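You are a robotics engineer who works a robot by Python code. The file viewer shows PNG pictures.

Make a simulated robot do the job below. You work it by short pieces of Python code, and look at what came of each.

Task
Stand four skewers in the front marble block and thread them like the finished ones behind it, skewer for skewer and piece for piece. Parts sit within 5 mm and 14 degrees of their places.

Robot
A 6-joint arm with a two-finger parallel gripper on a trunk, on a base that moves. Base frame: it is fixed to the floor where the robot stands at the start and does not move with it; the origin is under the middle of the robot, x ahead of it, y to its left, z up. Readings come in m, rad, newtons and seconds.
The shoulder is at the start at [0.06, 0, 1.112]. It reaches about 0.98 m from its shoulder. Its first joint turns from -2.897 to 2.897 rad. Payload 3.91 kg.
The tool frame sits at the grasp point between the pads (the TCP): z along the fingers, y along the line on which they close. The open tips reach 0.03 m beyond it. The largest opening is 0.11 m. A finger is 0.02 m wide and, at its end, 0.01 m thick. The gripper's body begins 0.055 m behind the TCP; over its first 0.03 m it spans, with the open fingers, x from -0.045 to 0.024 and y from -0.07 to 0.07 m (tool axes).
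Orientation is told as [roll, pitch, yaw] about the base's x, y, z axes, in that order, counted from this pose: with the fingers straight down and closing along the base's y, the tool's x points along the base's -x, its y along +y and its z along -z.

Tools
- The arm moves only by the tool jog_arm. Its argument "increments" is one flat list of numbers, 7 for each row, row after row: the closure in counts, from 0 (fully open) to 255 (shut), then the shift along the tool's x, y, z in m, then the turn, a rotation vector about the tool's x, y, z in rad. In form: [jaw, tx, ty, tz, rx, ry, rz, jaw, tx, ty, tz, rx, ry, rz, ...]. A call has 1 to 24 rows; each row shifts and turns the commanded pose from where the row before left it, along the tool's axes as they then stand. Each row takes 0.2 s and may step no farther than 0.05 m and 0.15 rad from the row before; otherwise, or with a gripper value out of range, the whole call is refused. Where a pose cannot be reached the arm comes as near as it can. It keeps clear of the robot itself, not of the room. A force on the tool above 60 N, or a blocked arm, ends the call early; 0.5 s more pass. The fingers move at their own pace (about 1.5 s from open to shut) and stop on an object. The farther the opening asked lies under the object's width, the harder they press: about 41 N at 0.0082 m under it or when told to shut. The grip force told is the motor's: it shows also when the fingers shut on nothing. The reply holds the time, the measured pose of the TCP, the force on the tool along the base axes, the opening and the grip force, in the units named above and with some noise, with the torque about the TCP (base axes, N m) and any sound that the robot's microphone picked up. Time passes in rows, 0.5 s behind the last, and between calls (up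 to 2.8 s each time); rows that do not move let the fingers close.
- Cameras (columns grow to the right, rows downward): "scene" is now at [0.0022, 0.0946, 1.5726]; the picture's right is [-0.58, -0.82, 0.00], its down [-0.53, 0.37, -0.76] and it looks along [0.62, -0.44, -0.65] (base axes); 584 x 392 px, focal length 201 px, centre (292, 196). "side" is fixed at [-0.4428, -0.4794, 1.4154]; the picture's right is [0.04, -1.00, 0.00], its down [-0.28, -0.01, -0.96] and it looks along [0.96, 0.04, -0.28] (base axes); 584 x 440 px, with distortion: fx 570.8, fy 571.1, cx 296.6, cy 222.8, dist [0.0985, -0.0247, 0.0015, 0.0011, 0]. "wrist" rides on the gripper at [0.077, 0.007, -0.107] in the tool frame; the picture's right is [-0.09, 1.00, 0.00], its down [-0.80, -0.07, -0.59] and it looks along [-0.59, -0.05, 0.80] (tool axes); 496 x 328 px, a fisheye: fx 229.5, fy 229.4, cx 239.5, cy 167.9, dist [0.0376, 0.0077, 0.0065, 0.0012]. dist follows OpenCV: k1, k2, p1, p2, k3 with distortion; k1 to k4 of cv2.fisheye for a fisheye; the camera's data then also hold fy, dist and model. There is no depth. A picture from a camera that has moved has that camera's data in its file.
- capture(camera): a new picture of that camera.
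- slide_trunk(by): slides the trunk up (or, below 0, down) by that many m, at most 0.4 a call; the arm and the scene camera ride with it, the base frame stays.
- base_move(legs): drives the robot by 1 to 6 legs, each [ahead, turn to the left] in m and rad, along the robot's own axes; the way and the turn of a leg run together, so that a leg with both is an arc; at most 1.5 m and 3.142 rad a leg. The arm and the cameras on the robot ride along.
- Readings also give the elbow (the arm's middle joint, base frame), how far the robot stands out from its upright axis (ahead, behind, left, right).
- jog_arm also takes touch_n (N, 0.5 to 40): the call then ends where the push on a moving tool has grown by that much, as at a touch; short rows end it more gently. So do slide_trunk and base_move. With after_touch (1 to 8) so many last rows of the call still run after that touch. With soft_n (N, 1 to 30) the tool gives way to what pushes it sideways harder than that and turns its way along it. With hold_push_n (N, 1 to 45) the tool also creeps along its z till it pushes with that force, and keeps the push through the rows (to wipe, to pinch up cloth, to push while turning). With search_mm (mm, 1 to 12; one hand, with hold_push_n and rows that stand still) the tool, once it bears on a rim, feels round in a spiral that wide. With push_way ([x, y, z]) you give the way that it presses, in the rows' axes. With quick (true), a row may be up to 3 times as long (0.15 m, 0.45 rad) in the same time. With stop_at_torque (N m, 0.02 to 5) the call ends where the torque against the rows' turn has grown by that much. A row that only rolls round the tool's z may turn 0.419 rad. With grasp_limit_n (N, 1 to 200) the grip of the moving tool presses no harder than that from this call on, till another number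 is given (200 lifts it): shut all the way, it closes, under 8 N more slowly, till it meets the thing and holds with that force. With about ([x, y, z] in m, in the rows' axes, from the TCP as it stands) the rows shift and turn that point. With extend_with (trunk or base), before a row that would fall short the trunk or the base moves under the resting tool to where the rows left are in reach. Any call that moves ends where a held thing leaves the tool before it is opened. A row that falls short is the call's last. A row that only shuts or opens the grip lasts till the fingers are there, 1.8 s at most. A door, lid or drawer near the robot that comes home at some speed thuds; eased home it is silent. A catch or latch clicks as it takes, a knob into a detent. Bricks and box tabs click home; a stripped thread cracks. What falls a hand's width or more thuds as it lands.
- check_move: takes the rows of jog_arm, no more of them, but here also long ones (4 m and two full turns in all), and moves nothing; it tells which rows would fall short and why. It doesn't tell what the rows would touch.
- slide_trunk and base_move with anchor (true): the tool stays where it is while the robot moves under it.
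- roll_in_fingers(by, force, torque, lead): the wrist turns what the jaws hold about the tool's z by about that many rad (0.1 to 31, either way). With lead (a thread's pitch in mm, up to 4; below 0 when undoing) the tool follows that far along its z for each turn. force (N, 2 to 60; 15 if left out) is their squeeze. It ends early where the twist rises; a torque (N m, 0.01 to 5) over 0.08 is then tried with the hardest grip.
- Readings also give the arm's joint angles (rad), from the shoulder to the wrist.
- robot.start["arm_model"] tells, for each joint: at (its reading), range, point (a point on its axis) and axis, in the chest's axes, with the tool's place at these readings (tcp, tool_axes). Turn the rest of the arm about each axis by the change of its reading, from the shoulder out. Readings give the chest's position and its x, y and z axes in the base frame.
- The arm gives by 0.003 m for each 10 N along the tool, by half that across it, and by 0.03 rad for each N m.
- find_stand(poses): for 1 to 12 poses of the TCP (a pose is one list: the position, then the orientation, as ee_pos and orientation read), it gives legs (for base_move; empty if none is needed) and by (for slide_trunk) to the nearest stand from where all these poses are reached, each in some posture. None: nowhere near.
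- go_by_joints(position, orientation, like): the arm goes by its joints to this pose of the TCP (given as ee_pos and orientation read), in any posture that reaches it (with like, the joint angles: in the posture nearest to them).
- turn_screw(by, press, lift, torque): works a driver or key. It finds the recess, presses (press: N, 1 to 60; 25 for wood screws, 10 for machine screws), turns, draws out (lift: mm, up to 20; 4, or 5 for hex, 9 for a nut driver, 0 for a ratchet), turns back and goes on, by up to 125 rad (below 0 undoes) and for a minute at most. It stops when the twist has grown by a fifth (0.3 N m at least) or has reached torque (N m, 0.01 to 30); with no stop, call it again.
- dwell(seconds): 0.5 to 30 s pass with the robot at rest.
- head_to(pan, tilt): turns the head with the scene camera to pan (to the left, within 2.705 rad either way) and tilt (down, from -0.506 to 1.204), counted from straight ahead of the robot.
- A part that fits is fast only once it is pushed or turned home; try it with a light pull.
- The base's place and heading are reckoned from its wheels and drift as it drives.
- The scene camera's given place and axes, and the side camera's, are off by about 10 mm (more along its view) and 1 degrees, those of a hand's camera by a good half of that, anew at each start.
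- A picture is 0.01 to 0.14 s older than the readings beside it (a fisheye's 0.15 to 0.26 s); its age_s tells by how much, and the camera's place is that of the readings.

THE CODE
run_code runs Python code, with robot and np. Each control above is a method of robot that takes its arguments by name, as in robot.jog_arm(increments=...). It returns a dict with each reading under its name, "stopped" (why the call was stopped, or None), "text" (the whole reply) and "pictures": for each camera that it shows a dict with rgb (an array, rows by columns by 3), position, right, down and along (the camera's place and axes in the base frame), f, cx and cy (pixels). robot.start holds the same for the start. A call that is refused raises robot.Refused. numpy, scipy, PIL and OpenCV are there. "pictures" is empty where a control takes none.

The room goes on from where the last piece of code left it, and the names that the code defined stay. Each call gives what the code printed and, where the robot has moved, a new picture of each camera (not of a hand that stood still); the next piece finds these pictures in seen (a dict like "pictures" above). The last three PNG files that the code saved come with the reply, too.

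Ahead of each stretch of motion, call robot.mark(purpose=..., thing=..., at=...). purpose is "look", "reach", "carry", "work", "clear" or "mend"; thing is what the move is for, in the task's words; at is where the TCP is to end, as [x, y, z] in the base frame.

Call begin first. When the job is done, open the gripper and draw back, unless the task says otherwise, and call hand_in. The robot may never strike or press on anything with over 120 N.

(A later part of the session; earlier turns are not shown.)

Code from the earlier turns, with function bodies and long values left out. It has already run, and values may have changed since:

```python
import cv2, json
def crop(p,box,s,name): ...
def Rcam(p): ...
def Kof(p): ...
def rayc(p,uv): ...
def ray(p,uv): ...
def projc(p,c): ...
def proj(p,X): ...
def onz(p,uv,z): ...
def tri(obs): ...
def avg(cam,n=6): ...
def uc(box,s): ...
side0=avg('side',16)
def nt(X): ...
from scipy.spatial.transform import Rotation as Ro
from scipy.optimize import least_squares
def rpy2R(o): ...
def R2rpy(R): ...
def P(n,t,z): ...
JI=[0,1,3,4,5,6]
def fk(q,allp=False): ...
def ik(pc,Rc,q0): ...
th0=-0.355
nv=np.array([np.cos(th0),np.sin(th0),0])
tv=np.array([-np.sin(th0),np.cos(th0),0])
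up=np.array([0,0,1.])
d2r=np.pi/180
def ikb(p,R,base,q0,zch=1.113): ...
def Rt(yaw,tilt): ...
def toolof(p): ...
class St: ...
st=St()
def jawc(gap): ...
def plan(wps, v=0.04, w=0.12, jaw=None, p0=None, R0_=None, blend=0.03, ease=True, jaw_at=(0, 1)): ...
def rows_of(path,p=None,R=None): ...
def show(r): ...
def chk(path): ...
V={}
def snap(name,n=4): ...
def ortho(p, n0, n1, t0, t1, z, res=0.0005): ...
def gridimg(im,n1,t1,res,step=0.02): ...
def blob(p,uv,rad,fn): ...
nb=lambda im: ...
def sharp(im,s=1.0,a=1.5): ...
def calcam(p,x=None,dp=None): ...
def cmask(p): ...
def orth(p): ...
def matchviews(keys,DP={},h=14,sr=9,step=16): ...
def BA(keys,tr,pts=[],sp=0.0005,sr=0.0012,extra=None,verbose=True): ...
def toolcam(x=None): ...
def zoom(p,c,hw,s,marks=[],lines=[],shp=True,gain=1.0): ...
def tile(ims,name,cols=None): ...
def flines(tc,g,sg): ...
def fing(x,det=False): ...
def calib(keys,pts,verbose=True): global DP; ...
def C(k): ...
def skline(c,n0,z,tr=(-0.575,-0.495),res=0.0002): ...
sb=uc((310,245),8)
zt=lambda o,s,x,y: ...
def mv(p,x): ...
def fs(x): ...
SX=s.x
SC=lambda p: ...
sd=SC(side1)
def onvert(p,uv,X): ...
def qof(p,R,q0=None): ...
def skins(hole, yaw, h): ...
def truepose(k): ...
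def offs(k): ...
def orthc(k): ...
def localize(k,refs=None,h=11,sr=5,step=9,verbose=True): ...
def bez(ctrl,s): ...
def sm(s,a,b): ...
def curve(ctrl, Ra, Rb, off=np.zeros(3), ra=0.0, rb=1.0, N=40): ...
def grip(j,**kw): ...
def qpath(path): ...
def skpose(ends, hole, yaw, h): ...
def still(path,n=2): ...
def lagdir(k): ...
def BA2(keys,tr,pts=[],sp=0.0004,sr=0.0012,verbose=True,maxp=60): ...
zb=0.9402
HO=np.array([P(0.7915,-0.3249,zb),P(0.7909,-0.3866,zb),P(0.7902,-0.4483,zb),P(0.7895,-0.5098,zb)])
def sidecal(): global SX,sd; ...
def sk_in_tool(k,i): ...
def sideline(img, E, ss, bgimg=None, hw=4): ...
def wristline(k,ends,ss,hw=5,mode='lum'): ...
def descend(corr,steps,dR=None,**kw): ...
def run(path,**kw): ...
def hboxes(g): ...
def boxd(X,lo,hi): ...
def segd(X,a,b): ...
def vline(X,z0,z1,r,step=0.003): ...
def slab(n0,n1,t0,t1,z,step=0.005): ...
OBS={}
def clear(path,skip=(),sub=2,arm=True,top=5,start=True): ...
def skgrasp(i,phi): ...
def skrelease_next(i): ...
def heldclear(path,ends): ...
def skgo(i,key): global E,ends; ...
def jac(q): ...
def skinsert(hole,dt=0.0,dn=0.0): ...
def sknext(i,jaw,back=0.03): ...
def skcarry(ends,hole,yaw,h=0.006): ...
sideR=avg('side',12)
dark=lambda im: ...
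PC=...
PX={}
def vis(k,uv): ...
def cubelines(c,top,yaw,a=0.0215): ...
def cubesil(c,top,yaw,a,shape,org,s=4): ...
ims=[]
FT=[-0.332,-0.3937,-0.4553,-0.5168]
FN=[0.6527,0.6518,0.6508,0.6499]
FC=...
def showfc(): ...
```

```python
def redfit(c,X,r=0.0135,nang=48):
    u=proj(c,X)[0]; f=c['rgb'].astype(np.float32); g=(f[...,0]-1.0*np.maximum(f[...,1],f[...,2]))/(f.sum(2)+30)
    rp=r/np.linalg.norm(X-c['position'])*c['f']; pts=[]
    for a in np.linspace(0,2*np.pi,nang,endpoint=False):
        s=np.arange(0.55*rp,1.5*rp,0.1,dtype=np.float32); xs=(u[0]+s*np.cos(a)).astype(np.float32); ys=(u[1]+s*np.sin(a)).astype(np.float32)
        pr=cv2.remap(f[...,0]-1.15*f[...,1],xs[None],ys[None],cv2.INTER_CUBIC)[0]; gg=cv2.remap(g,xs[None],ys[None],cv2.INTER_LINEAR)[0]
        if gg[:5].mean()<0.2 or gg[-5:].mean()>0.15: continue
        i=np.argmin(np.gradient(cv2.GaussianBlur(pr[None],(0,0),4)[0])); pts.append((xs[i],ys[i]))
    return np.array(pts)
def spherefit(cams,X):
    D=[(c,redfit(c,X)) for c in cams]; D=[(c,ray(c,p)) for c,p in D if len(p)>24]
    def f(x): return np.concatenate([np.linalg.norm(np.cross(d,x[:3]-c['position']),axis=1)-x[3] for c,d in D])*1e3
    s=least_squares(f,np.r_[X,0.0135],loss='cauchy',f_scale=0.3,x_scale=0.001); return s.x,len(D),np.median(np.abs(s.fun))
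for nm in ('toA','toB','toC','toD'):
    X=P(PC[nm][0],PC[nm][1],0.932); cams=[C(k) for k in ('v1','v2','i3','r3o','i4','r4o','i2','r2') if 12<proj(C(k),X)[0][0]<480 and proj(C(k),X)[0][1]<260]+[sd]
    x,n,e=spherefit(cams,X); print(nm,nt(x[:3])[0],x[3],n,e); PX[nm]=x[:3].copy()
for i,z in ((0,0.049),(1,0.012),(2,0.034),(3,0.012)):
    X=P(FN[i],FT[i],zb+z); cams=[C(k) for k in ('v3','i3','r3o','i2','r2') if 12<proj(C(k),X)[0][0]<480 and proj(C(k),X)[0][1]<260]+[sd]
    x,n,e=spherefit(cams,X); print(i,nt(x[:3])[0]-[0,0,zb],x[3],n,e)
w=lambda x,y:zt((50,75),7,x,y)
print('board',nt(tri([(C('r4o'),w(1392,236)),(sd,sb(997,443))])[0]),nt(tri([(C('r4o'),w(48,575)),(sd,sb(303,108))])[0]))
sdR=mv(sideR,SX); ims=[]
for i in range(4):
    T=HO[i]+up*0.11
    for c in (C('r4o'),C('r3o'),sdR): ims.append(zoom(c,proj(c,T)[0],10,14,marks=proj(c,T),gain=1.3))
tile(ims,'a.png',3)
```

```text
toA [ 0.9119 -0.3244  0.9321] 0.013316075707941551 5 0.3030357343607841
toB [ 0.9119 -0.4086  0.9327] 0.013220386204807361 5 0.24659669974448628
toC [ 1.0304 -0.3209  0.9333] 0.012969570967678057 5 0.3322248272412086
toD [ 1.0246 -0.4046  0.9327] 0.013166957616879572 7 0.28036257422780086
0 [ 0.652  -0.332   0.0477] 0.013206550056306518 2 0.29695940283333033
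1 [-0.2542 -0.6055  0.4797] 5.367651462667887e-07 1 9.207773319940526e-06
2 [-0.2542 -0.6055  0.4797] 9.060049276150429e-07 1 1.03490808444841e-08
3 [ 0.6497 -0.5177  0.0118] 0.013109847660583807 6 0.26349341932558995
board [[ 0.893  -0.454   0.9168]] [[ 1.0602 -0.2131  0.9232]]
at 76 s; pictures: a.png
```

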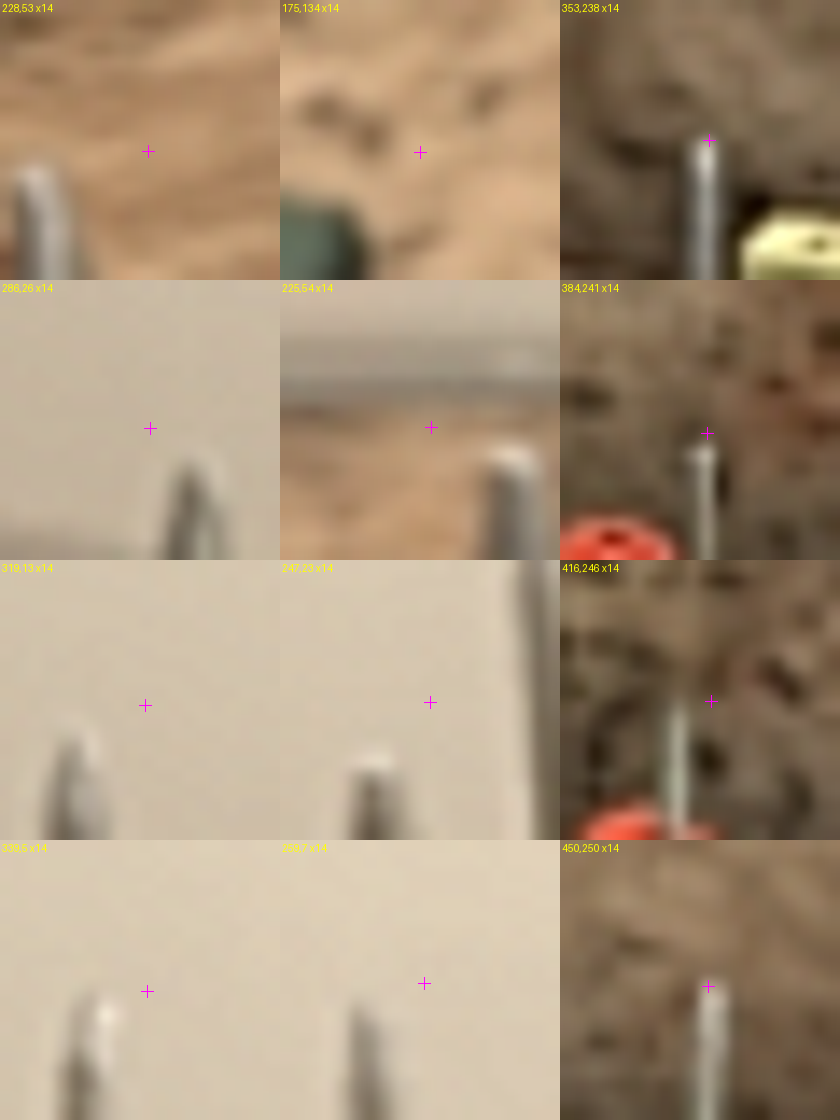

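```python
TO={0:[('r4o',zt((228,53),14,34,166)),('s',zt((353,238),14,145,143))],
1:[('r4o',zt((286,26),14,193,182)),('r3o',zt((225,54),14,232,172)),('s',zt((384,241),14,143,166))],
2:[('r4o',zt((319,13),14,78,173)),('r3o',zt((247,23),14,93,197)),('s',zt((416,246),14,119,147))],
3:[('r4o',zt((339,6),14,99,155)),('r3o',zt((259,7),14,82,160)),('s',zt((450,250),14,154,145))]}
TIP={}
for i,o in TO.items():
    X,e=tri([(sd if k=='s' else C(k),u) for k,u in o]); TIP[i]=X; print(i,nt(X-HO[i])[0]*1e3,e)
zbd=0.9205
DIM={'cu':dict(w=0.035,h=0.0148,x0=-0.0035,z0=0.0268),'ch':dict(w=0.0215,h=0.0205,x0=-0.002,z0=0.0248),'to':dict(w=0.0266,h=0.0243,x0=-0.001,z0=0.0236)}
PX['cuA']=P(0.9157,-0.2472,0); PX['chB']=P(0.9180,-0.3696,0); PX['chD']=P(1.0555,-0.275,0)
CY={'chA':46.5,'chB':14,'chC':50,'chD':0}
for nm in PX: PX[nm][2]=zbd+DIM[nm[:2]]['h']/2
def pieceobs(kind,X,yaw=0):
    D=DIM[kind]; h=D['h']
    if kind=='to': return np.array([np.r_[X,D['w']/2]])
    if kind=='ch':
        Rz=Ro.from_euler('z',th0+yaw*d2r).as_matrix(); g=np.linspace(-1,1,6)
        return np.array([np.r_[X+Rz@[a*D['w']/2,b*D['w']/2,c*h/2],0] for a in g for b in g for c in np.linspace(-1,1,5) if max(abs(a),abs(b),c)==1])
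    return np.array([np.r_[X+[r*np.cos(a),r*np.sin(a),c*h/2],0] for a in np.linspace(0,2*np.pi,32,endpoint=False) for r,c in ((D['w']/2,-1),(D['w']/2,0),(D['w']/2,1),(D['w']/4,1))])
OBS.pop('pieces',None)
for nm in PX: OBS[nm]=pieceobs(nm[:2],PX[nm],CY.get(nm,0))
BETA=25
def gpose(kind,X,yaw,beta=None):
    R=Rt(yaw,BETA if beta is None else beta); D=DIM[kind]; return X-R@np.array([D['x0'],0,D['z0']]),R
def handclear(p,R,g,names):
    A=np.concatenate([OBS[k] for k in names]); X=(A[:,:3]-p)@R
    return min((boxd(X,lo,hi)-A[:,3]).min() for nm,lo,hi in hboxes(g))
def scan(nm,rem,yaws=range(-190,-115,10),extra=0.011,beta=None):
    return [round(handclear(*gpose(nm[:2],PX[nm],y,beta),DIM[nm[:2]]['w']+extra,[k for k in rem if k!=nm]+['splash'])*1e3) for y in yaws]
rem=list(PX)
for nm in ['cuA','toA','chB','toB','chD','cuB','toC','chC','toD','cuC','chA','cuD']:
    print(nm,scan(nm,rem) if nm[:2]!='ch' else scan(nm,rem,[CY[nm]-180,CY[nm]-270,CY[nm]-90])); rem.remove(nm)
```

```text
0 [  4.0497   1.6425 108.6557] [array([0.3, 1. ]), array([ 0.1, -0.3])]
1 [ -2.6598   0.0339 108.9377] [array([ 0.4, -0.2]), array([-0.5,  0.2]), array([-0.,  0.])]
2 [  2.3894   4.5956 108.1482] [array([0.2, 0.3]), array([-0.2,  0.2]), array([ 0. , -0.2])]
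3 [  4.1106  -0.2198 108.4396] [array([-0.2, -0.7]), array([0.3, 0.3]), array([-0. ,  0.2])]
cuA [29, 27, 25, 24, 26, 29, 34, 37]
toA [4, 4, 4, 3, 3, 3, 3, 6]
chB [-2, 2, 2]
toB [17, 22, 22, 17, 14, 14, 16, 14]
chD [7, -7, -7]
cuB [13, 13, 15, 19, 17, 14, 15, 18]
toC [3, 3, 3, 5, 9, 13, 10, 8]
chC [-1, 7, -7]
toD [22, 26, 25, 20, 15, 13, 13, 15]
cuC [12, 9, 8, 9, 12, 17, 23, 27]
chA [6, 7, 7]
cuD [113, 118, 113, 108, 104, 96, 86, 78]
at 76 s; pictures: none, as the robot has not moved
```

```python
names=list(PX); YS={nm:(list(range(-185,-109,5)) if nm[:2]!='ch' else [CY[nm]-180,CY[nm]-90]) for nm in names}
CM={}; QP={}
for nm in names:
    for y in YS[nm]:
        p,R=gpose(nm[:2],PX[nm],y); q,e=qof(p,R,[0.2,0.8,0,1.2,0.2,0.9,2.4]); q2,e2=qof(p+up*0.06,R,q)
        if max(e,e2)>1e-4 or max(q[6],q2[6])>2.93 or min(q[3],q2[3])<0.45: continue
        QP[nm,y]=q
        CM[nm,y]={k:min(handclear(p+up*dz,R,DIM[nm[:2]]['w']+0.011,[k]) for dz in (0,0.012)) for k in names+['splash'] if k!=nm}
def besty(nm,rem,pref=-172):
    b=None
    for y in YS[nm]:
        if (nm,y) not in CM: continue
        c=min(CM[nm,y][k] for k in list(rem)+['splash'] if k!=nm); sc=min(c,0.009)*1e3-abs(y-pref)*0.04-(8 if c<0.004 else 0)
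        if b is None or sc>b[0]: b=(sc,y,c)
    return b
import functools,itertools
LAY=[['cu','to','ch','to'],['ch','cu','to','ch'],['to','cu'],['ch','cu']]
@functools.lru_cache(None)
def dfs(rem,li,left):
    if not left:
        if li==3: return 0,()
        return dfs(rem,li+1,tuple(sorted(LAY[li+1])))
    best=None
    for nm in rem:
        if nm[:2] not in left: continue
        if len(rem)==12 and nm!='cuA': continue
        b=besty(nm,rem)
        if b is None: continue
        l=list(left); l.remove(nm[:2]); s,o=dfs(tuple(k for k in rem if k!=nm),li,tuple(l))
        if best is None or s+b[0]>best[0]: best=(s+b[0],((nm,b[1],round(b[2]*1e3,1)),)+o)
    return best if best else (-1e3,())
res_=dfs(tuple(names),0,tuple(sorted(LAY[0]))); print(res_[0])
for o in res_[1]: print(o,QP[o[0],o[1]][JI])
for i in range(4):
    for h in (0.01,0.125):
        p,R=gpose('to',HO[i]+up*h,-180); print(i,h,qof(p,R,[0.3,0.3,0,1.9,0.2,0.6,2.6])[0][JI])
```

```text
-946.3348166086524
('cuA', -170, np.float64(24.5)) [0.0546 0.584  1.5508 0.1963 0.5925 2.7408]
('toA', -110, np.float64(10.1)) [0.273  0.8002 1.1549 0.469  1.2054 1.4409]
('toB', -120, np.float64(10.2)) [0.3875 0.8401 1.0797 0.4655 1.2118 1.5114]
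('chB', -166, np.float64(10.9)) [0.2655 0.6488 1.4343 0.3416 0.7075 2.3787]
('cuD', -125, np.float64(10.6)) [0.3224 0.9436 0.8832 0.4484 1.2309 1.6939]
('chA', -133.5, np.float64(33.1)) [0.3776 0.9706 0.8295 0.4371 1.2162 1.793 ]
('toC', -150, np.float64(8.8)) [0.1846 0.9898 0.7909 0.3338 1.0539 2.2808]
0 0.01 [0.2083 0.3114 1.941  0.2218 0.4738 2.7254]
0 0.125 [0.2083 0.1907 1.7687 0.1458 0.7622 2.8176]
1 0.01 [0.3319 0.3491 1.8834 0.3079 0.5185 2.5402]
1 0.125 [0.3318 0.2333 1.7117 0.2115 0.7968 2.6607]
2 0.01 [0.4452 0.4016 1.8009 0.3635 0.5767 2.3951]
2 0.125 [0.4452 0.2927 1.629  0.2623 0.8444 2.5273]
3 0.01 [0.5467 0.4677 1.6936 0.3938 0.6458 2.287 ]
3 0.125 [0.5467 0.3677 1.5197 0.2983 0.9039 2.4195]
at 76 s; pictures: none, as the robot has not moved
```

```python
for y in (-180,-178,-176,-174):
    p,R=gpose('ch',PX['chD'],y); q,e=qof(p,R,[0.2,0.8,0,1.2,0.2,0.9,2.4]); q2,e2=qof(p+up*0.06,R,q); print(y,q[JI],e,q2[JI],e2)
y=-176; YS['chD']=[y]; p,R=gpose('ch',PX['chD'],y); QP['chD',y]=qof(p,R,[0.2,0.8,0,1.2,0.2,0.9,2.4])[0]
CM['chD',y]={k:min(handclear(p+up*dz,R,0.034,[k]) for dz in (0,0.012)) for k in names+['splash'] if k!='chD'}
def besty(nm,rem,pref=-172):
    b=None
    for y in YS[nm]:
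        if (nm,y) not in CM: continue
        c=min(CM[nm,y][k] for k in list(rem)+['splash'] if k!=nm); sc=min(c,0.008)*1e3-abs(y-pref)*0.07-(8 if c<0.004 else 0)
        if b is None or sc>b[0]: b=(sc,y,c)
    return b
dfs.cache_clear()
res_=dfs(tuple(names),0,tuple(sorted(LAY[0]))); print(res_[0])
for o in res_[1]: print(o,QP[o[0],o[1]][JI])
```

```text
-180 [0.0611 0.9805 0.8117 0.0687 0.9142 3.002 ] 0.006555206284125593 [0.0632 0.9653 0.6805 0.0671 1.0597 3.002 ] 0.008978104957413862
-178 [0.0584 0.9848 0.8019 0.066  0.9226 2.9884] 5.927494726412395e-09 [0.0584 0.9735 0.6623 0.0599 1.0732 2.9997] 4.187710365687401e-10
-176 [0.063  0.9869 0.7978 0.0865 0.9276 2.9405] 2.124049500179826e-09 [0.063  0.9762 0.6571 0.0785 1.0784 2.9553] 5.435342055975205e-10
-174 [0.0675 0.9895 0.7926 0.1065 0.9338 2.8929] 7.03806452656986e-09 [0.0675 0.9796 0.6504 0.0968 1.0851 2.9112] 7.599881712290156e-10
-945.278535473267
('cuA', -170, np.float64(24.5)) [0.0546 0.584  1.5508 0.1963 0.5925 2.7408]
('chA', -133.5, np.float64(5.6)) [0.3776 0.9706 0.8295 0.4371 1.2162 1.793 ]
('toB', -125, np.float64(8.3)) [0.3857 0.8148 1.1273 0.4707 1.1541 1.5808]
('toC', -150, np.float64(8.8)) [0.1846 0.9898 0.7909 0.3338 1.0539 2.2808]
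('cuB', -170, np.float64(15.3)) [0.0613 0.8115 1.1359 0.1597 0.7779 2.784 ]
('chB', -166, np.float64(6.0)) [0.2655 0.6488 1.4343 0.3416 0.7075 2.3787]
('chD', -176, np.float64(24.9)) [0.063  0.9869 0.7978 0.0865 0.9276 2.9405]
('toA', -170, np.float64(29.9)) [0.1859 0.5993 1.5214 0.2766 0.6323 2.5581]
('cuC', -170, np.float64(8.1)) [0.1613 0.7544 1.2426 0.2253 0.7468 2.6393]
('toD', -180, np.float64(-3.4)) [0.2392 0.9504 0.8679 0.144  0.9061 2.8059]
('cuD', -170, np.float64(27.3)) [0.2556 0.7632 1.2263 0.2722 0.7754 2.5212]
at 76 s; pictures: none, as the robot has not moved
```

```python
y=-132
for b in (25,30):
    p,R=gpose('ch',PX['chC'],y,b); q,e=qof(p,R,[0.2,0.8,0,1.2,0.2,0.9,2.0]); q2,e2=qof(p+up*0.04,R,q); print(b,q[JI],e,q2[JI],e2)
YS['chC']=[y]; p,R=gpose('ch',PX['chC'],y); QP['chC',y]=qof(p,R,[0.2,0.8,0,1.2,0.2,0.9,2.0])[0]
CM['chC',y]={k:min(handclear(p+up*dz,R,0.033,[k]) for dz in (0,0.012)) for k in names+['splash'] if k!='chC'}
dfs.cache_clear()
res_=dfs(tuple(names),0,tuple(sorted(LAY[0]))); print(res_[0])
for o in res_[1]: print(o,QP[o[0],o[1]][JI])
```

```text
25 [0.2738 1.0916 0.5903 0.4114 1.2925 1.9175] 7.013652897665797e-12 [0.2738 1.1082 0.4493 0.4003 1.4068 1.9679] 1.980845715719229e-11
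30 [0.2958 1.0521 0.6936 0.5114 1.2185 1.8399] 1.589792416474837e-08 [0.2958 1.0471 0.5959 0.4957 1.3085 1.8919] 3.666324939994895e-11
63.9768097374182
('cuA', -170, np.float64(24.5)) [0.0546 0.584  1.5508 0.1963 0.5925 2.7408]
('chC', -132, np.float64(-1.1)) [0.2738 1.0916 0.5903 0.4114 1.2925 1.9175]
('toC', -170, np.float64(8.6)) [0.1449 0.9207 0.9255 0.1879 0.8914 2.7023]
('toB', -125, np.float64(8.3)) [0.3857 0.8148 1.1273 0.4707 1.1541 1.5808]
('cuB', -170, np.float64(15.3)) [0.0613 0.8115 1.1359 0.1597 0.7779 2.784 ]
('chA', -133.5, np.float64(5.6)) [0.3776 0.9706 0.8295 0.4371 1.2162 1.793 ]
('chB', -166, np.float64(6.0)) [0.2655 0.6488 1.4343 0.3416 0.7075 2.3787]
('toA', -170, np.float64(29.9)) [0.1859 0.5993 1.5214 0.2766 0.6323 2.5581]
('cuC', -170, np.float64(8.1)) [0.1613 0.7544 1.2426 0.2253 0.7468 2.6393]
('toD', -170, np.float64(24.9)) [0.2609 0.975  0.8199 0.2335 0.965  2.5784]
('cuD', -170, np.float64(97.0)) [0.2556 0.7632 1.2263 0.2722 0.7754 2.5212]
('chD', -176, np.float64(24.9)) [0.063  0.9869 0.7978 0.0865 0.9276 2.9405]
at 76 s; pictures: none, as the robot has not moved
```

```python
def besty(nm,rem,pref=-172):
    b=None
    for y in YS[nm]:
        if (nm,y) not in CM: continue
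        c=min(CM[nm,y][k] for k in list(rem)+['splash'] if k!=nm); sc=min(c,0.008)*1e3-abs(y-pref)*0.07-(80 if c<0.004 else 0)
        if b is None or sc>b[0]: b=(sc,y,c)
    return b
dfs.cache_clear()
res_=dfs(tuple(names),0,tuple(sorted(LAY[0]))); print(res_[0])
for o in res_[1]: print(o,QP[o[0],o[1]][JI])
```

```text
-8.023190262581807
('cuA', -170, np.float64(24.5)) [0.0546 0.584  1.5508 0.1963 0.5925 2.7408]
('chC', -132, np.float64(-1.1)) [0.2738 1.0916 0.5903 0.4114 1.2925 1.9175]
('toC', -170, np.float64(8.6)) [0.1449 0.9207 0.9255 0.1879 0.8914 2.7023]
('toB', -125, np.float64(8.3)) [0.3857 0.8148 1.1273 0.4707 1.1541 1.5808]
('cuB', -170, np.float64(15.3)) [0.0613 0.8115 1.1359 0.1597 0.7779 2.784 ]
('chA', -133.5, np.float64(5.6)) [0.3776 0.9706 0.8295 0.4371 1.2162 1.793 ]
('chB', -166, np.float64(6.0)) [0.2655 0.6488 1.4343 0.3416 0.7075 2.3787]
('toA', -170, np.float64(29.9)) [0.1859 0.5993 1.5214 0.2766 0.6323 2.5581]
('cuC', -170, np.float64(8.1)) [0.1613 0.7544 1.2426 0.2253 0.7468 2.6393]
('toD', -170, np.float64(24.9)) [0.2609 0.975  0.8199 0.2335 0.965  2.5784]
('cuD', -170, np.float64(97.0)) [0.2556 0.7632 1.2263 0.2722 0.7754 2.5212]
('chD', -176, np.float64(24.9)) [0.063  0.9869 0.7978 0.0865 0.9276 2.9405]
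at 76 s; pictures: none, as the robot has not moved
```

```python
for nm in ('chC','toD','cuD','cuC','chB','toB','toA','chD'):
    for y in YS[nm]:
        if (nm,y) in CM and (nm[:2]=='ch' or y%10==0): print(nm,y,{k:round(v*1e3,1) for k,v in CM[nm,y].items() if v<0.007})
```

```text
chC -132 {'toD': np.float64(-1.1)}
toD -180 {'chC': np.float64(-3.4)}
toD -170 {'chC': np.float64(-3.9)}
toD -160 {'chC': np.float64(-3.2)}
cuD -180 {'chA': np.float64(-0.3)}
cuD -170 {'chA': np.float64(-0.3)}
cuD -160 {'chA': np.float64(-1.4)}
cuD -150 {'chA': np.float64(0.7), 'chB': np.float64(5.4)}
cuD -140 {'chA': np.float64(3.5), 'chB': np.float64(2.0)}
cuD -130 {'chB': np.float64(0.6)}
cuD -120 {'chB': np.float64(-1.8)}
cuD -110 {'chB': np.float64(-0.7)}
cuC -180 {}
cuC -170 {}
cuC -160 {}
cuC -150 {}
cuC -140 {}
cuC -130 {}
cuC -120 {'chC': np.float64(6.3)}
cuC -110 {'chC': np.float64(5.9), 'toC': np.float64(7.0)}
chB -166 {'toA': np.float64(6.0), 'toB': np.float64(-1.9)}
toB -180 {'chB': np.float64(-2.6)}
toB -170 {'chB': np.float64(-2.7)}
toB -160 {'chB': np.float64(-3.1)}
toB -150 {'chB': np.float64(0.7)}
toB -140 {'chB': np.float64(3.1)}
toB -130 {'chB': np.float64(6.5)}
toB -120 {}
toB -110 {}
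toA -180 {'chB': np.float64(4.1)}
toA -170 {'chB': np.float64(3.5)}
toA -160 {'chB': np.float64(2.7)}
toA -150 {'chB': np.float64(2.8)}
toA -140 {'chB': np.float64(2.8)}
toA -130 {'chB': np.float64(2.7)}
toA -120 {'chB': np.float64(5.9)}
toA -110 {}
chD -176 {'toC': np.float64(6.8)}
at 76 s; pictures: none, as the robot has not moved
```

```python
def swingroll(Ra,Rb,sign):
    za,zb_=Ra[:,2],Rb[:,2]; ax=np.cross(za,zb_); ang=np.arctan2(np.linalg.norm(ax),za@zb_); ax=ax/np.linalg.norm(ax)*ang
    M=(Ro.from_rotvec(ax).as_matrix()@Ra).T@Rb; psi=np.arctan2(M[1,0],M[0,0])
    if psi*sign<0: psi+=sign*2*np.pi
    return (lambda a,b: Ro.from_rotvec(ax*a).as_matrix()@Ra@Ro.from_euler('z',psi*b).as_matrix()),psi
for i in range(4): OBS['sk%d'%i]=np.array([np.r_[HO[i]+(TIP[i]-HO[i])*s,0.002] for s in np.linspace(0,1,37)])
pg,Rg=gpose('cu',PX['cuA'],-170)
g=np.array([0,0,0.026]); G0=st.p+st.R@g-st.R[:,2]*0.013+up*0.008; G1=pg+Rg@g
fR,psi=swingroll(st.R,Rg,1); print(psi)
ctrl=[G0,G0+up*0.05,G0+up*0.13,P(0.82,-0.33,1.16),P(0.90,-0.30,1.13),G1+up*0.17,G1+up*0.09,G1+up*0.03]
w=[(G0-st.R@g,st.R)]
for s in np.linspace(0,1,61)[1:]:
    R=fR(sm(s,0.1,0.8),sm(s,0.16,0.92)); w.append((bez(ctrl,s)-R@g,R))
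pa=plan(w,v=0.032,w=0.145,jaw=jawc(0.046),jaw_at=(0.3,0.8))
pa+=[(pa[-1][0],pg+up*d,Rg) for d in (0.018,0.009,0.003,0,0,0)]
qpath(pa); clear(pa,top=8,sub=3)
```

```text
5.532981291430646
rows 50 min [-0.2079  0.1182  1.403  -1.9356  0.5872 -0.7292  0.    ] max [0.0705 0.584  2.2305 0.1963 1.1318 2.7714 0.    ] maxstep [0.0161 0.0809 0.0361 0.0854 0.1012 0.1434]
clear: tip/sk0 3.6@0, tip/cuA 5.5@45, shank/cuA 12.3@47, tip/counter 13.2@47, body/fin0 20.9@0, shank/sk0 20.9@0, shank/toA 24.5@47, tip/toA 29.8@47
at 76 s; pictures: none, as the robot has not moved
```

```python
ctrl=[G0,G0+up*0.05,G0+up*0.13,P(0.82,-0.33,1.16),P(0.90,-0.30,1.13),G1+up*0.16,G1+up*0.08,G1+up*0.026]
w=[(G0-st.R@g,st.R)]
for s in np.linspace(0,1,61)[1:]:
    R=fR(sm(s,0.08,0.8),np.clip((s-0.13)/0.82,0,1)); w.append((bez(ctrl,s)-R@g,R))
pa=plan(w,v=0.034,w=0.148,jaw=jawc(0.046),jaw_at=(0.3,0.8))
pa+=[(pa[-1][0],pg+up*d,Rg) for d in (0.014,0.005,0,0,0)]
qpath(pa); c=clear(pa,top=8,sub=3)
assert c>0.003
robot.mark(purpose='reach',thing='cucumber slice',at=list(pg))
run(pa); snap('p1',8); localize('p1')
zoom(V['p1'],(245,135),(100,85),6).save('a.png')
```

```text
rows 47 min [-0.2086  0.1138  1.4164 -1.9336  0.5825 -0.6382  0.    ] max [0.0705 0.584  2.231  0.1963 1.1317 2.7695 0.    ] maxstep [0.0146 0.0745 0.0344 0.1076 0.0895 0.1476]
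clear: tip/sk0 3.6@0, tip/cuA 5.5@43, shank/cuA 12.3@44, tip/counter 13.2@44, body/fin0 20.9@0, shank/sk0 21.1@0, shank/toA 24.5@44, tip/toA 29.8@44
t 81.8 ntz [ 0.8621 -0.2838  1.127 ] err mm [-1.2 -1.3 -1.3] rot [ 0.004 -0.006  0.004] F [-0.5, 0.7, -0.6] gap 0.0326 0.1 stop None
   q [0.038, 0.276, 0.0, 1.59, -0.215, 0.681, 0.623] chest z 0.9923 []
t 86.4 ntz [ 0.9065 -0.2481  0.953 ] err mm [-1.1  0.6 -0.7] rot [-0.001 -0.006  0.   ] F [-0.6, 0.9, -0.8] gap 0.0463 0.1 stop None
   q [0.058, 0.578, 0.0, 1.559, 0.199, 0.585, 2.737] chest z 0.9923 []
localize: few matches 6
at 86 s; pictures: scene, wrist, side, a.png
```

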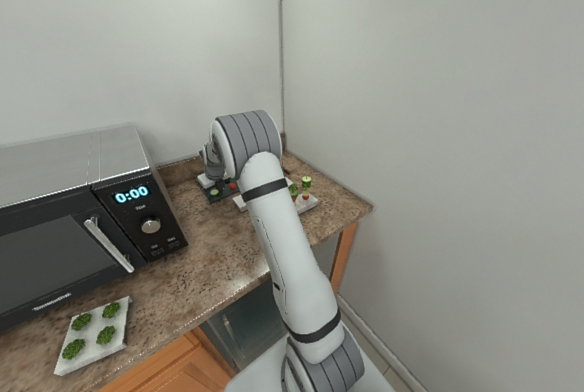

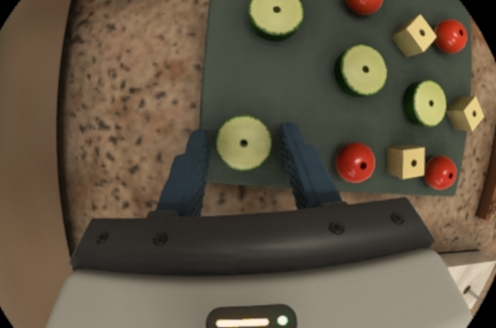

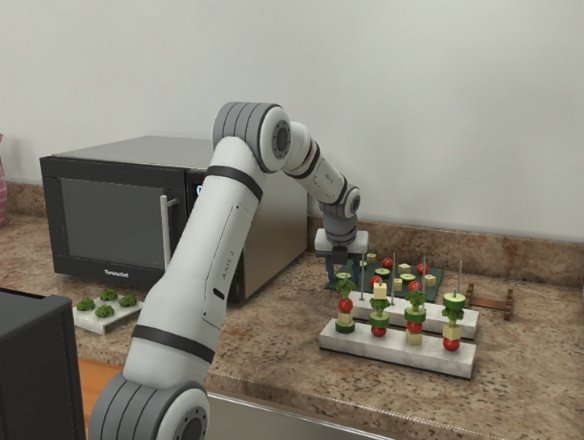

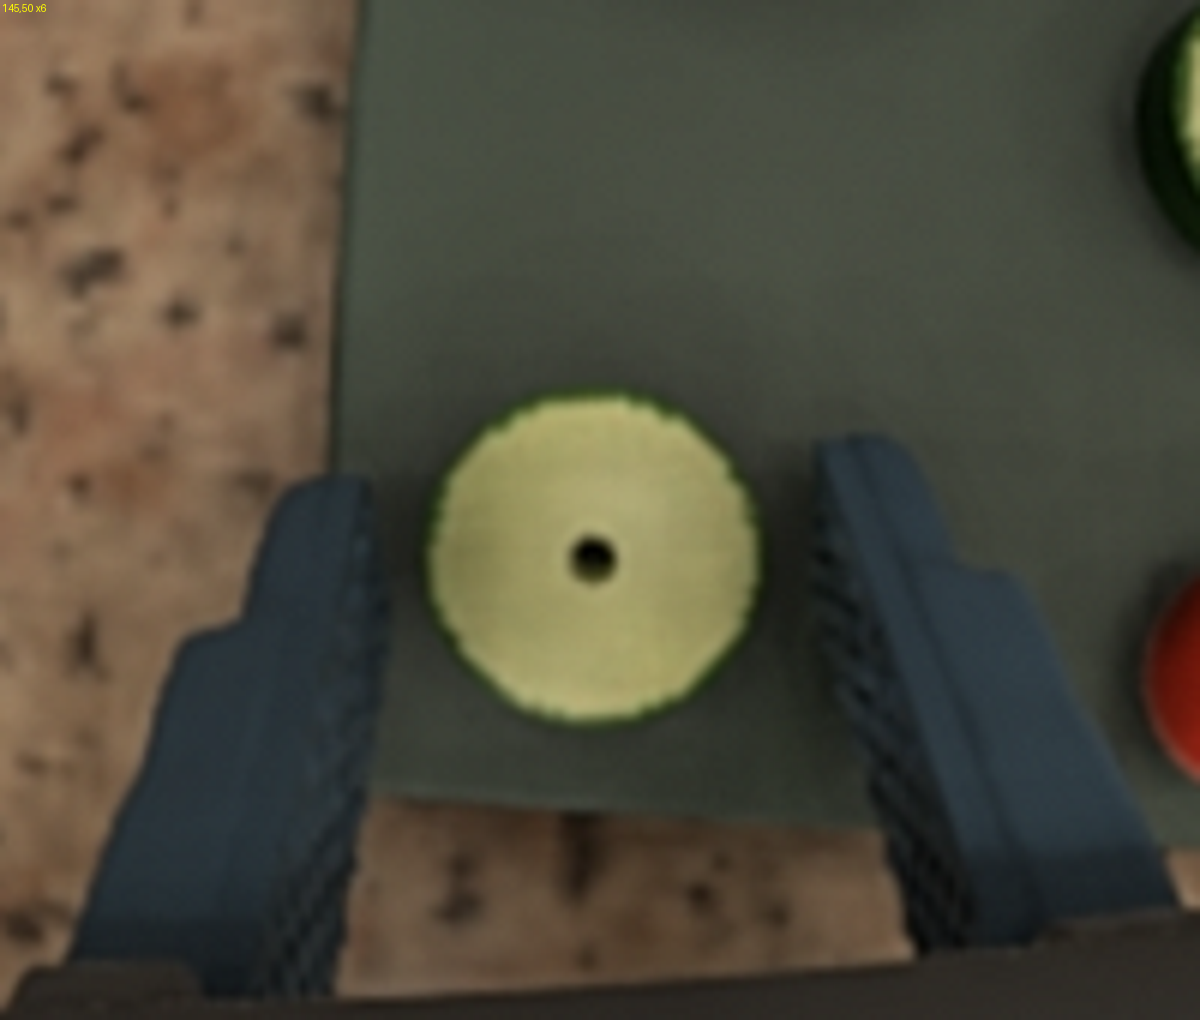

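```python
def holefit(k,u0,rad=6.0):
    # centre of the hole's rim from the outer edge of the dark spot
    f=V[k]['rgb'].astype(np.float32)[...,0]; c=blob(V[k],u0,rad,dark)
    for _ in range(2):
        pts=[]
        for a in np.linspace(0,2*np.pi,24,endpoint=False):
            s=np.arange(1.5,rad+2.5,0.1,dtype=np.float32); xs=(c[0]+s*np.cos(a)).astype(np.float32); ys=(c[1]+s*np.sin(a)).astype(np.float32)
            pr=cv2.remap(f,xs[None],ys[None],cv2.INTER_CUBIC)[0]; hi=pr[-10:].mean(); lo=pr.min(); i=np.where(pr<lo+0.7*(hi-lo))[0][-1]; pts.append((xs[i],ys[i]))
        pts=np.array(pts); s=least_squares(lambda x:np.hypot(*(pts-x[:2]).T)-x[2],[c[0],c[1],4],loss='soft_l1',f_scale=0.3); c=s.x[:2]
    return c,s.x[2]
class Held: pass
hd=Held()
def inhand(k,u):
    # point of the piece's top plane (tool frame) seen at pixel u
    tc=toolcam(); d=ray(tc,u)[0]; o=tc['position']; return o+d*((hd.top-o)@hd.ax)/(d@hd.ax)
def setheld(kind,k,X):
    p,R=truepose(k); D=DIM[kind]; hd.kind=kind; hd.h=D['h']; hd.ax=R.T@up; hd.top=R.T@(X+up*D['h']/2-p)
    u,rr=holefit(k,proj(toolcam(),hd.top)[0]); t2=inhand(k,u); print('hole in hand',np.round(t2*1e3,2),'expected',np.round(hd.top*1e3,2),'r px',round(rr,2)); hd.top=t2
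def ppose(X,yaw,beta=None):
    # pose with the held piece's bottom centre at X, its hole upright
    R=Rt(yaw,BETA if beta is None else beta); R=Ro.from_rotvec(np.cross(R@hd.ax,up)).as_matrix()@R
    return X-R@(hd.top-hd.ax*hd.h),R
def carrypath(i,yaw,hv=0.004,off=np.zeros(3)):
    b=hd.top-hd.ax*hd.h; B0=st.p+st.R@b; B1=TIP[i]+up*hv+off; p1,R1=ppose(B1,yaw); zt_=B1[2]
    A=np.r_[B0[:2],0]; Bv=np.r_[B1[:2],0]
    c=[B0,B0+up*0.06,A*0.9+Bv*0.1+up*(zt_+0.01),A*0.35+Bv*0.65+up*(zt_+0.045),Bv+up*(zt_+0.04),B1+up*0.014]
    pa=plan(curve(c,st.R,R1,b,0.15,0.85),v=0.03,w=0.12)
    return pa+[(st.jaw,p1+up*d,R1) for d in (0.007,0.002,0,0,0)]
def piececlear(path,skip=()):
    A=np.concatenate([OBS[k] for k in OBS if k not in skip]); out=[]
    for j,p,R in path:
        c=p+R@(hd.top-hd.ax*hd.h/2); d=A[:,:3]-c; dz=np.abs(d[:,2])-hd.h/2; dr=np.hypot(d[:,0],d[:,1])-DIM[hd.kind]['w']/2*(1.41 if hd.kind=='ch' else 1)
        out.append(round(float((np.hypot(np.maximum(dz,0),np.maximum(dr,0))+np.minimum(np.maximum(dz,dr),0)-A[:,3]).min()*1e3)))
    return out
def hoverlook(k,i):
    snap(k,8); localize(k); c=C(k); p,R=truepose(k)
    u,rr=holefit(k,proj(toolcam(),hd.top)[0]); t2=inhand(k,u); print('hole moved in hand',np.round((t2-hd.top)*1e3,2)); hd.top=t2
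    hd.B=p+R@(hd.top-hd.ax*hd.h); print('bottom - tip (mm)',np.round(nt(hd.B-TIP[i])[0]*1e3,2),'axis',nt(R@hd.ax)[0])
    sI=mv(avg('side',10),SX); hd.side=sI
    ims=[zoom(V[k],proj(toolcam(),hd.top)[0],(14,14),14,marks=[u]+list(proj(c,TIP[i])),gain=1.2,shp=False),zoom(sI,proj(sd,TIP[i]+up*0.004)[0],(14,14),14,marks=proj(sd,[TIP[i],hd.B+up*hd.h]),gain=1.3)]
    for j in range(4):
        if j!=i: ims.append(zoom(V[k],proj(c,TIP[j])[0],(14,14),14,marks=proj(c,TIP[j]),gain=1.1))
    tile(ims,'a.png',3)
def takeandcarry(nm,i,yaw,k,force=12,off=np.zeros(3)):
    OBS.pop(nm,None); st.gap=DIM[hd.kind]['w']; j0=st.jaw; st.jaw=255; hd.top[1]=-0.0002
    pa=carrypath(i,yaw,off=off); st.jaw=j0; c=clear(pa); pc=piececlear(pa); print(pc); qpath(pa)
    assert c>0.001 and min(pc[:-5])>3
    grip(255,grasp_limit_n=force)
    robot.mark(purpose='carry',thing=LABEL[hd.kind],at=list(ppose(HO[i]+up*STK[i],yaw)[0]))
    run(pa); hoverlook(k,i)
LABEL={'cu':'cucumber slice','ch':'cheese cube','to':'cherry tomato','br':'broccoli floret'}
STK=[0,0,0,0]
setheld('cu','p1',PX['cuA'])
takeandcarry('cuA',0,-180,'h1')
```

```text
hole in hand [ 0.96 -0.63 21.42] expected [ 0.7   1.44 21.3 ] r px 4.14
clear: tip/sk0 17.5@12, tip/counter 20.3@0, shank/toA 32.0@0, shank/sk0 33.9@12, tip/sk1 34.4@12
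[47, 52, 66, 84, 86, 67, 49, 36, 28, 16, 9, 4, 2, 2, 2]
rows 15 min [0.055  0.1868 1.4948 0.1216 0.6222 2.7504 0.    ] max [0.2041 0.5676 1.7636 0.1883 0.853  2.8646 0.    ] maxstep [0.0346 0.056  0.0756 0.0137 0.0578 0.0241]
t 87.8 ntz [ 0.9079 -0.2492  0.954 ] err mm [ 0.2 -0.5  0.3] rot [-0.001 -0.003 -0.001] F [-0.4, 0.1, 0.0] gap 0.0351 10.8 stop None
   q [0.058, 0.579, 0.0, 1.555, 0.197, 0.588, 2.738] chest z 0.9923 []
t 90.9 ntz [ 0.7845 -0.3234  1.0866] err mm [-1.   0.1 -0. ] rot [-0.003 -0.002  0.002] F [-0.7, 0.2, -0.7] gap 0.0351 10.5 stop None
   q [0.208, 0.194, 0.0, 1.77, 0.148, 0.754, 2.812] chest z 0.9923 []
h1 n 377 res px 0.06 dp [ 1.1 -2.5 -0.3] [ 4.4 -0.9 -1.8] sd [0.11 0.11 0.1 ] | true-cmd [-0.6 -1.6 -0.7] [ 0.7 -3.8  3.9]
hole moved in hand [-0.29  0.07 -0.14]
bottom - tip (mm) [-0.8  -1.58  3.29] axis [-0.0038 -0.0007  1.    ]
at 91 s; pictures: scene, wrist, side, a.png
```

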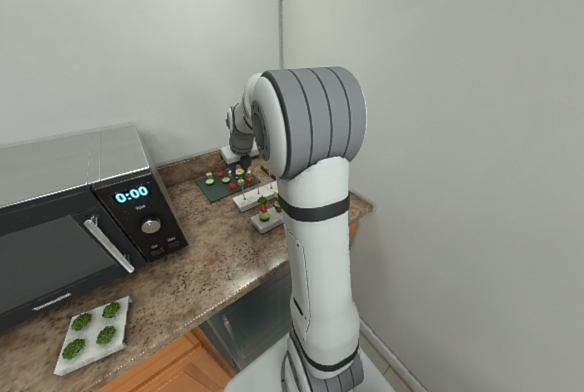

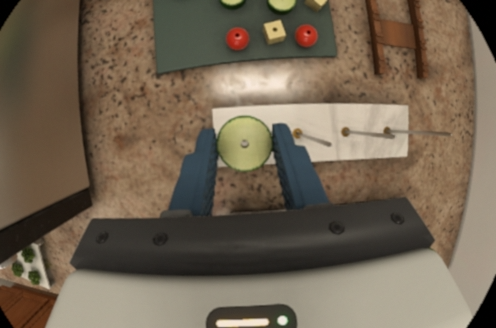

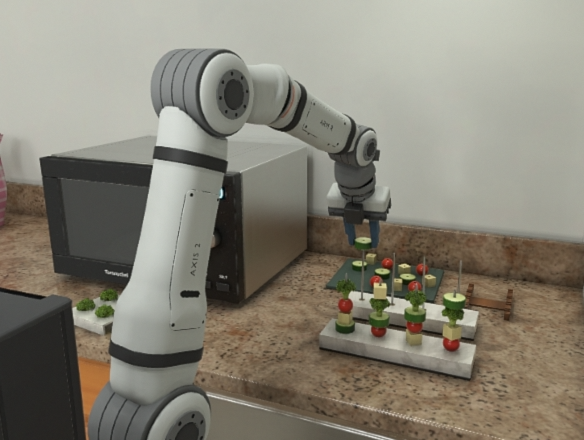

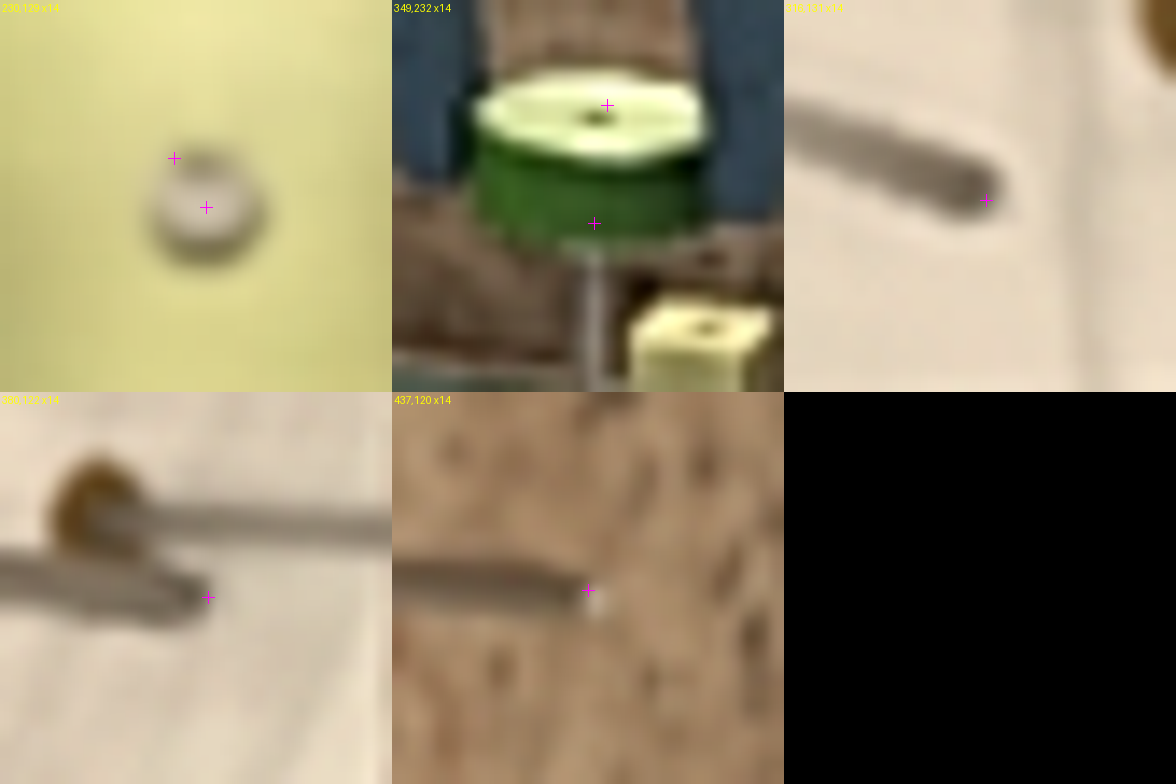

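```python
snap('h1',24); c=C('h1')
u=proj(toolcam(),hd.top)[0]
f=V['h1']['rgb'].astype(float); u0,v0=int(u[0])-7,int(u[1])-7
print(u0,v0); print(f[v0:v0+15,u0:u0+15,2].astype(int))
a=zoom(np.clip((f-60)*1.6,0,255).astype(np.uint8),u,9,30,shp=True)
cor=[P(0.8268,-0.288,zb),P(0.756,-0.2875,zb),P(0.824,-0.547,zb),P(0.753,-0.5465,zb)]
a.save('a.png')
tile([gridimg(ortho(C(k),0.74,0.84,-0.56,-0.27,zb,0.0002)[0],0.84,-0.27,0.0002,0.01) for k in ('h1','v2')],'b.png',1)
```

```text
237 136
[[123 125 126 127 127 127 130 131 129 128 126 126 126 126 126]
 [123 124 125 125 125 126 128 130 129 127 125 125 125 125 125]
 [121 123 124 125 125 123 124 126 126 124 124 125 125 125 125]
 [121 121 123 125 124 116 110 110 113 117 120 124 125 125 124]
 [120 121 123 125 123 111  95  92 100 110 118 125 126 125 123]
 [118 119 122 126 126 117 106 103 109 114 118 123 126 125 122]
 [117 119 122 125 128 131 130 129 130 127 119 116 122 124 122]
 [116 118 120 119 122 135 142 143 141 133 115 103 116 124 123]
 [114 117 117 110 107 122 136 141 138 125 102  91 111 124 123]
 [114 117 116 106  93  97 110 115 112  99  83  91 113 124 123]
 [113 116 117 109  92  76  72  73  70  68  81 106 121 124 122]
 [112 115 117 116 106  86  74  70  70  81 101 118 123 122 120]
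 [112 115 117 120 119 112 108 105 106 112 120 123 123 121 119]
 [113 116 118 120 123 124 124 123 123 125 125 123 121 120 119]
 [113 116 118 119 121 123 124 123 123 123 123 121 119 119 117]]
at 91 s; pictures: a.png, b.png
```

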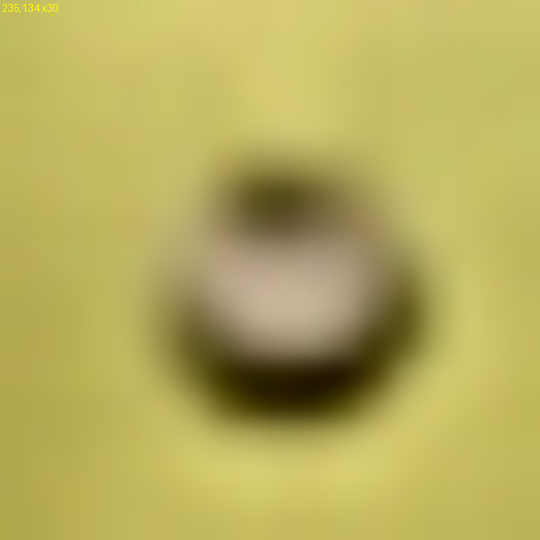

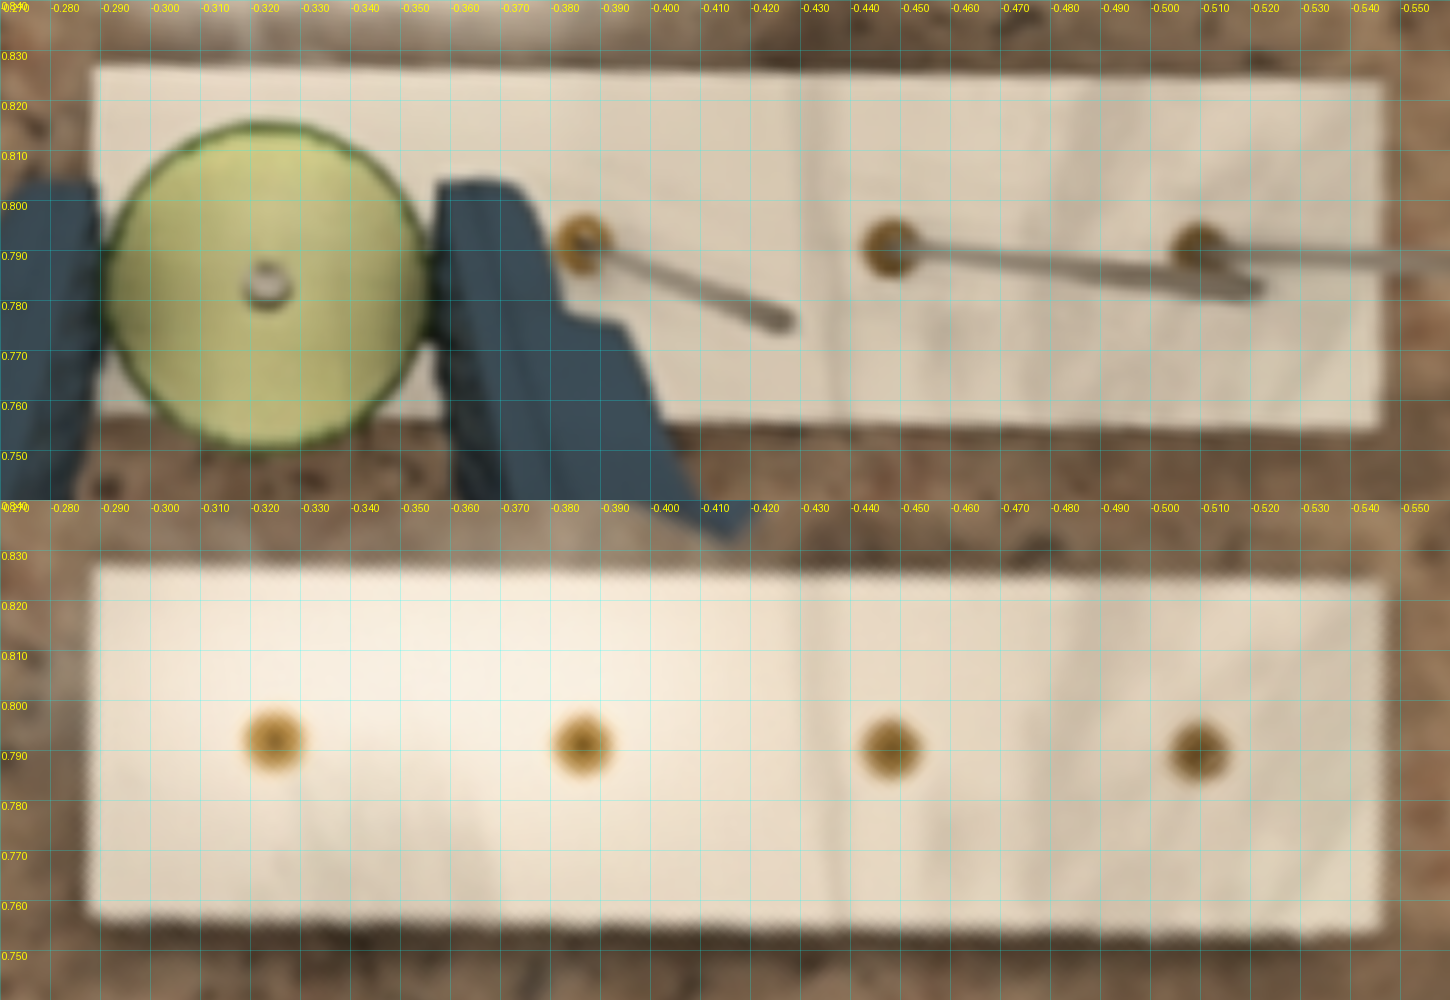

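```python
def thread(i,dn,dt,zend=None,touch=4,gapz=None):
    # dn,dt: where the tip is from the held piece's axis
    c0=dn*nv+dt*tv; h0=(hd.B[2]-TIP[i][2]) if gapz is None else gapz
    lean=TIP[i]-HO[i]; lean[2]=0
    zend=zb+STK[i]+0.0006 if zend is None else zend; tot=TIP[i][2]+h0-zend
    ds=[h0*0.4,h0*0.8,h0+0.001,h0+0.003,h0+0.005,h0+0.008,h0+0.012]
    while tot-ds[-1]>0.017: ds.append(ds[-1]+0.011)
    rest=tot-ds[-1]
    if rest>0.008: ds.append(tot-0.006)
    ds+=[d for d in (tot-0.003,tot-0.001,tot) if d>ds[-1]]
    path=[]
    for d in ds:
        f=np.clip((d-h0-0.006)/0.024,0,1); path.append((st.jaw,st.p+c0-lean*f-up*d,st.R))
    hd.zm=st.r['ee_pos'][2]; hd.z0=TIP[i][2]+h0; hd.pend=path[-1][1].copy()
    c=clear(path,arm=False); assert c>0.0015
    r=run(path,touch_n=touch); hd.left=hd.z0+r['ee_pos'][2]-hd.zm-(zb+STK[i]); print('bottom above support mm',round(hd.left*1e3,1),r['moment'])
    return r
OBS['sk0']=vline(HO[0],zb,1.0488,0.002)
r=thread(0,0.0007,0.0004)
```

```text
clear: tip/block 4.2@18, body/sk1 5.8@14, body/sk0 9.0@16, tip/sk0 13.7@4, shank/sk0 15.2@8
t 96.9 ntz [ 0.7818 -0.3239  0.974 ] err mm [-0.4  0.8 -1.3] rot [-0.003 -0.003  0.002] F [0.0, 0.1, 0.5] gap 0.0351 11.7 stop None
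   q [0.211, 0.304, 0.0, 1.944, 0.227, 0.471, 2.714] chest z 0.9923 []
bottom above support mm -0.7 [0.0, -0.02, -0.01]
at 97 s; pictures: scene, wrist, side
```

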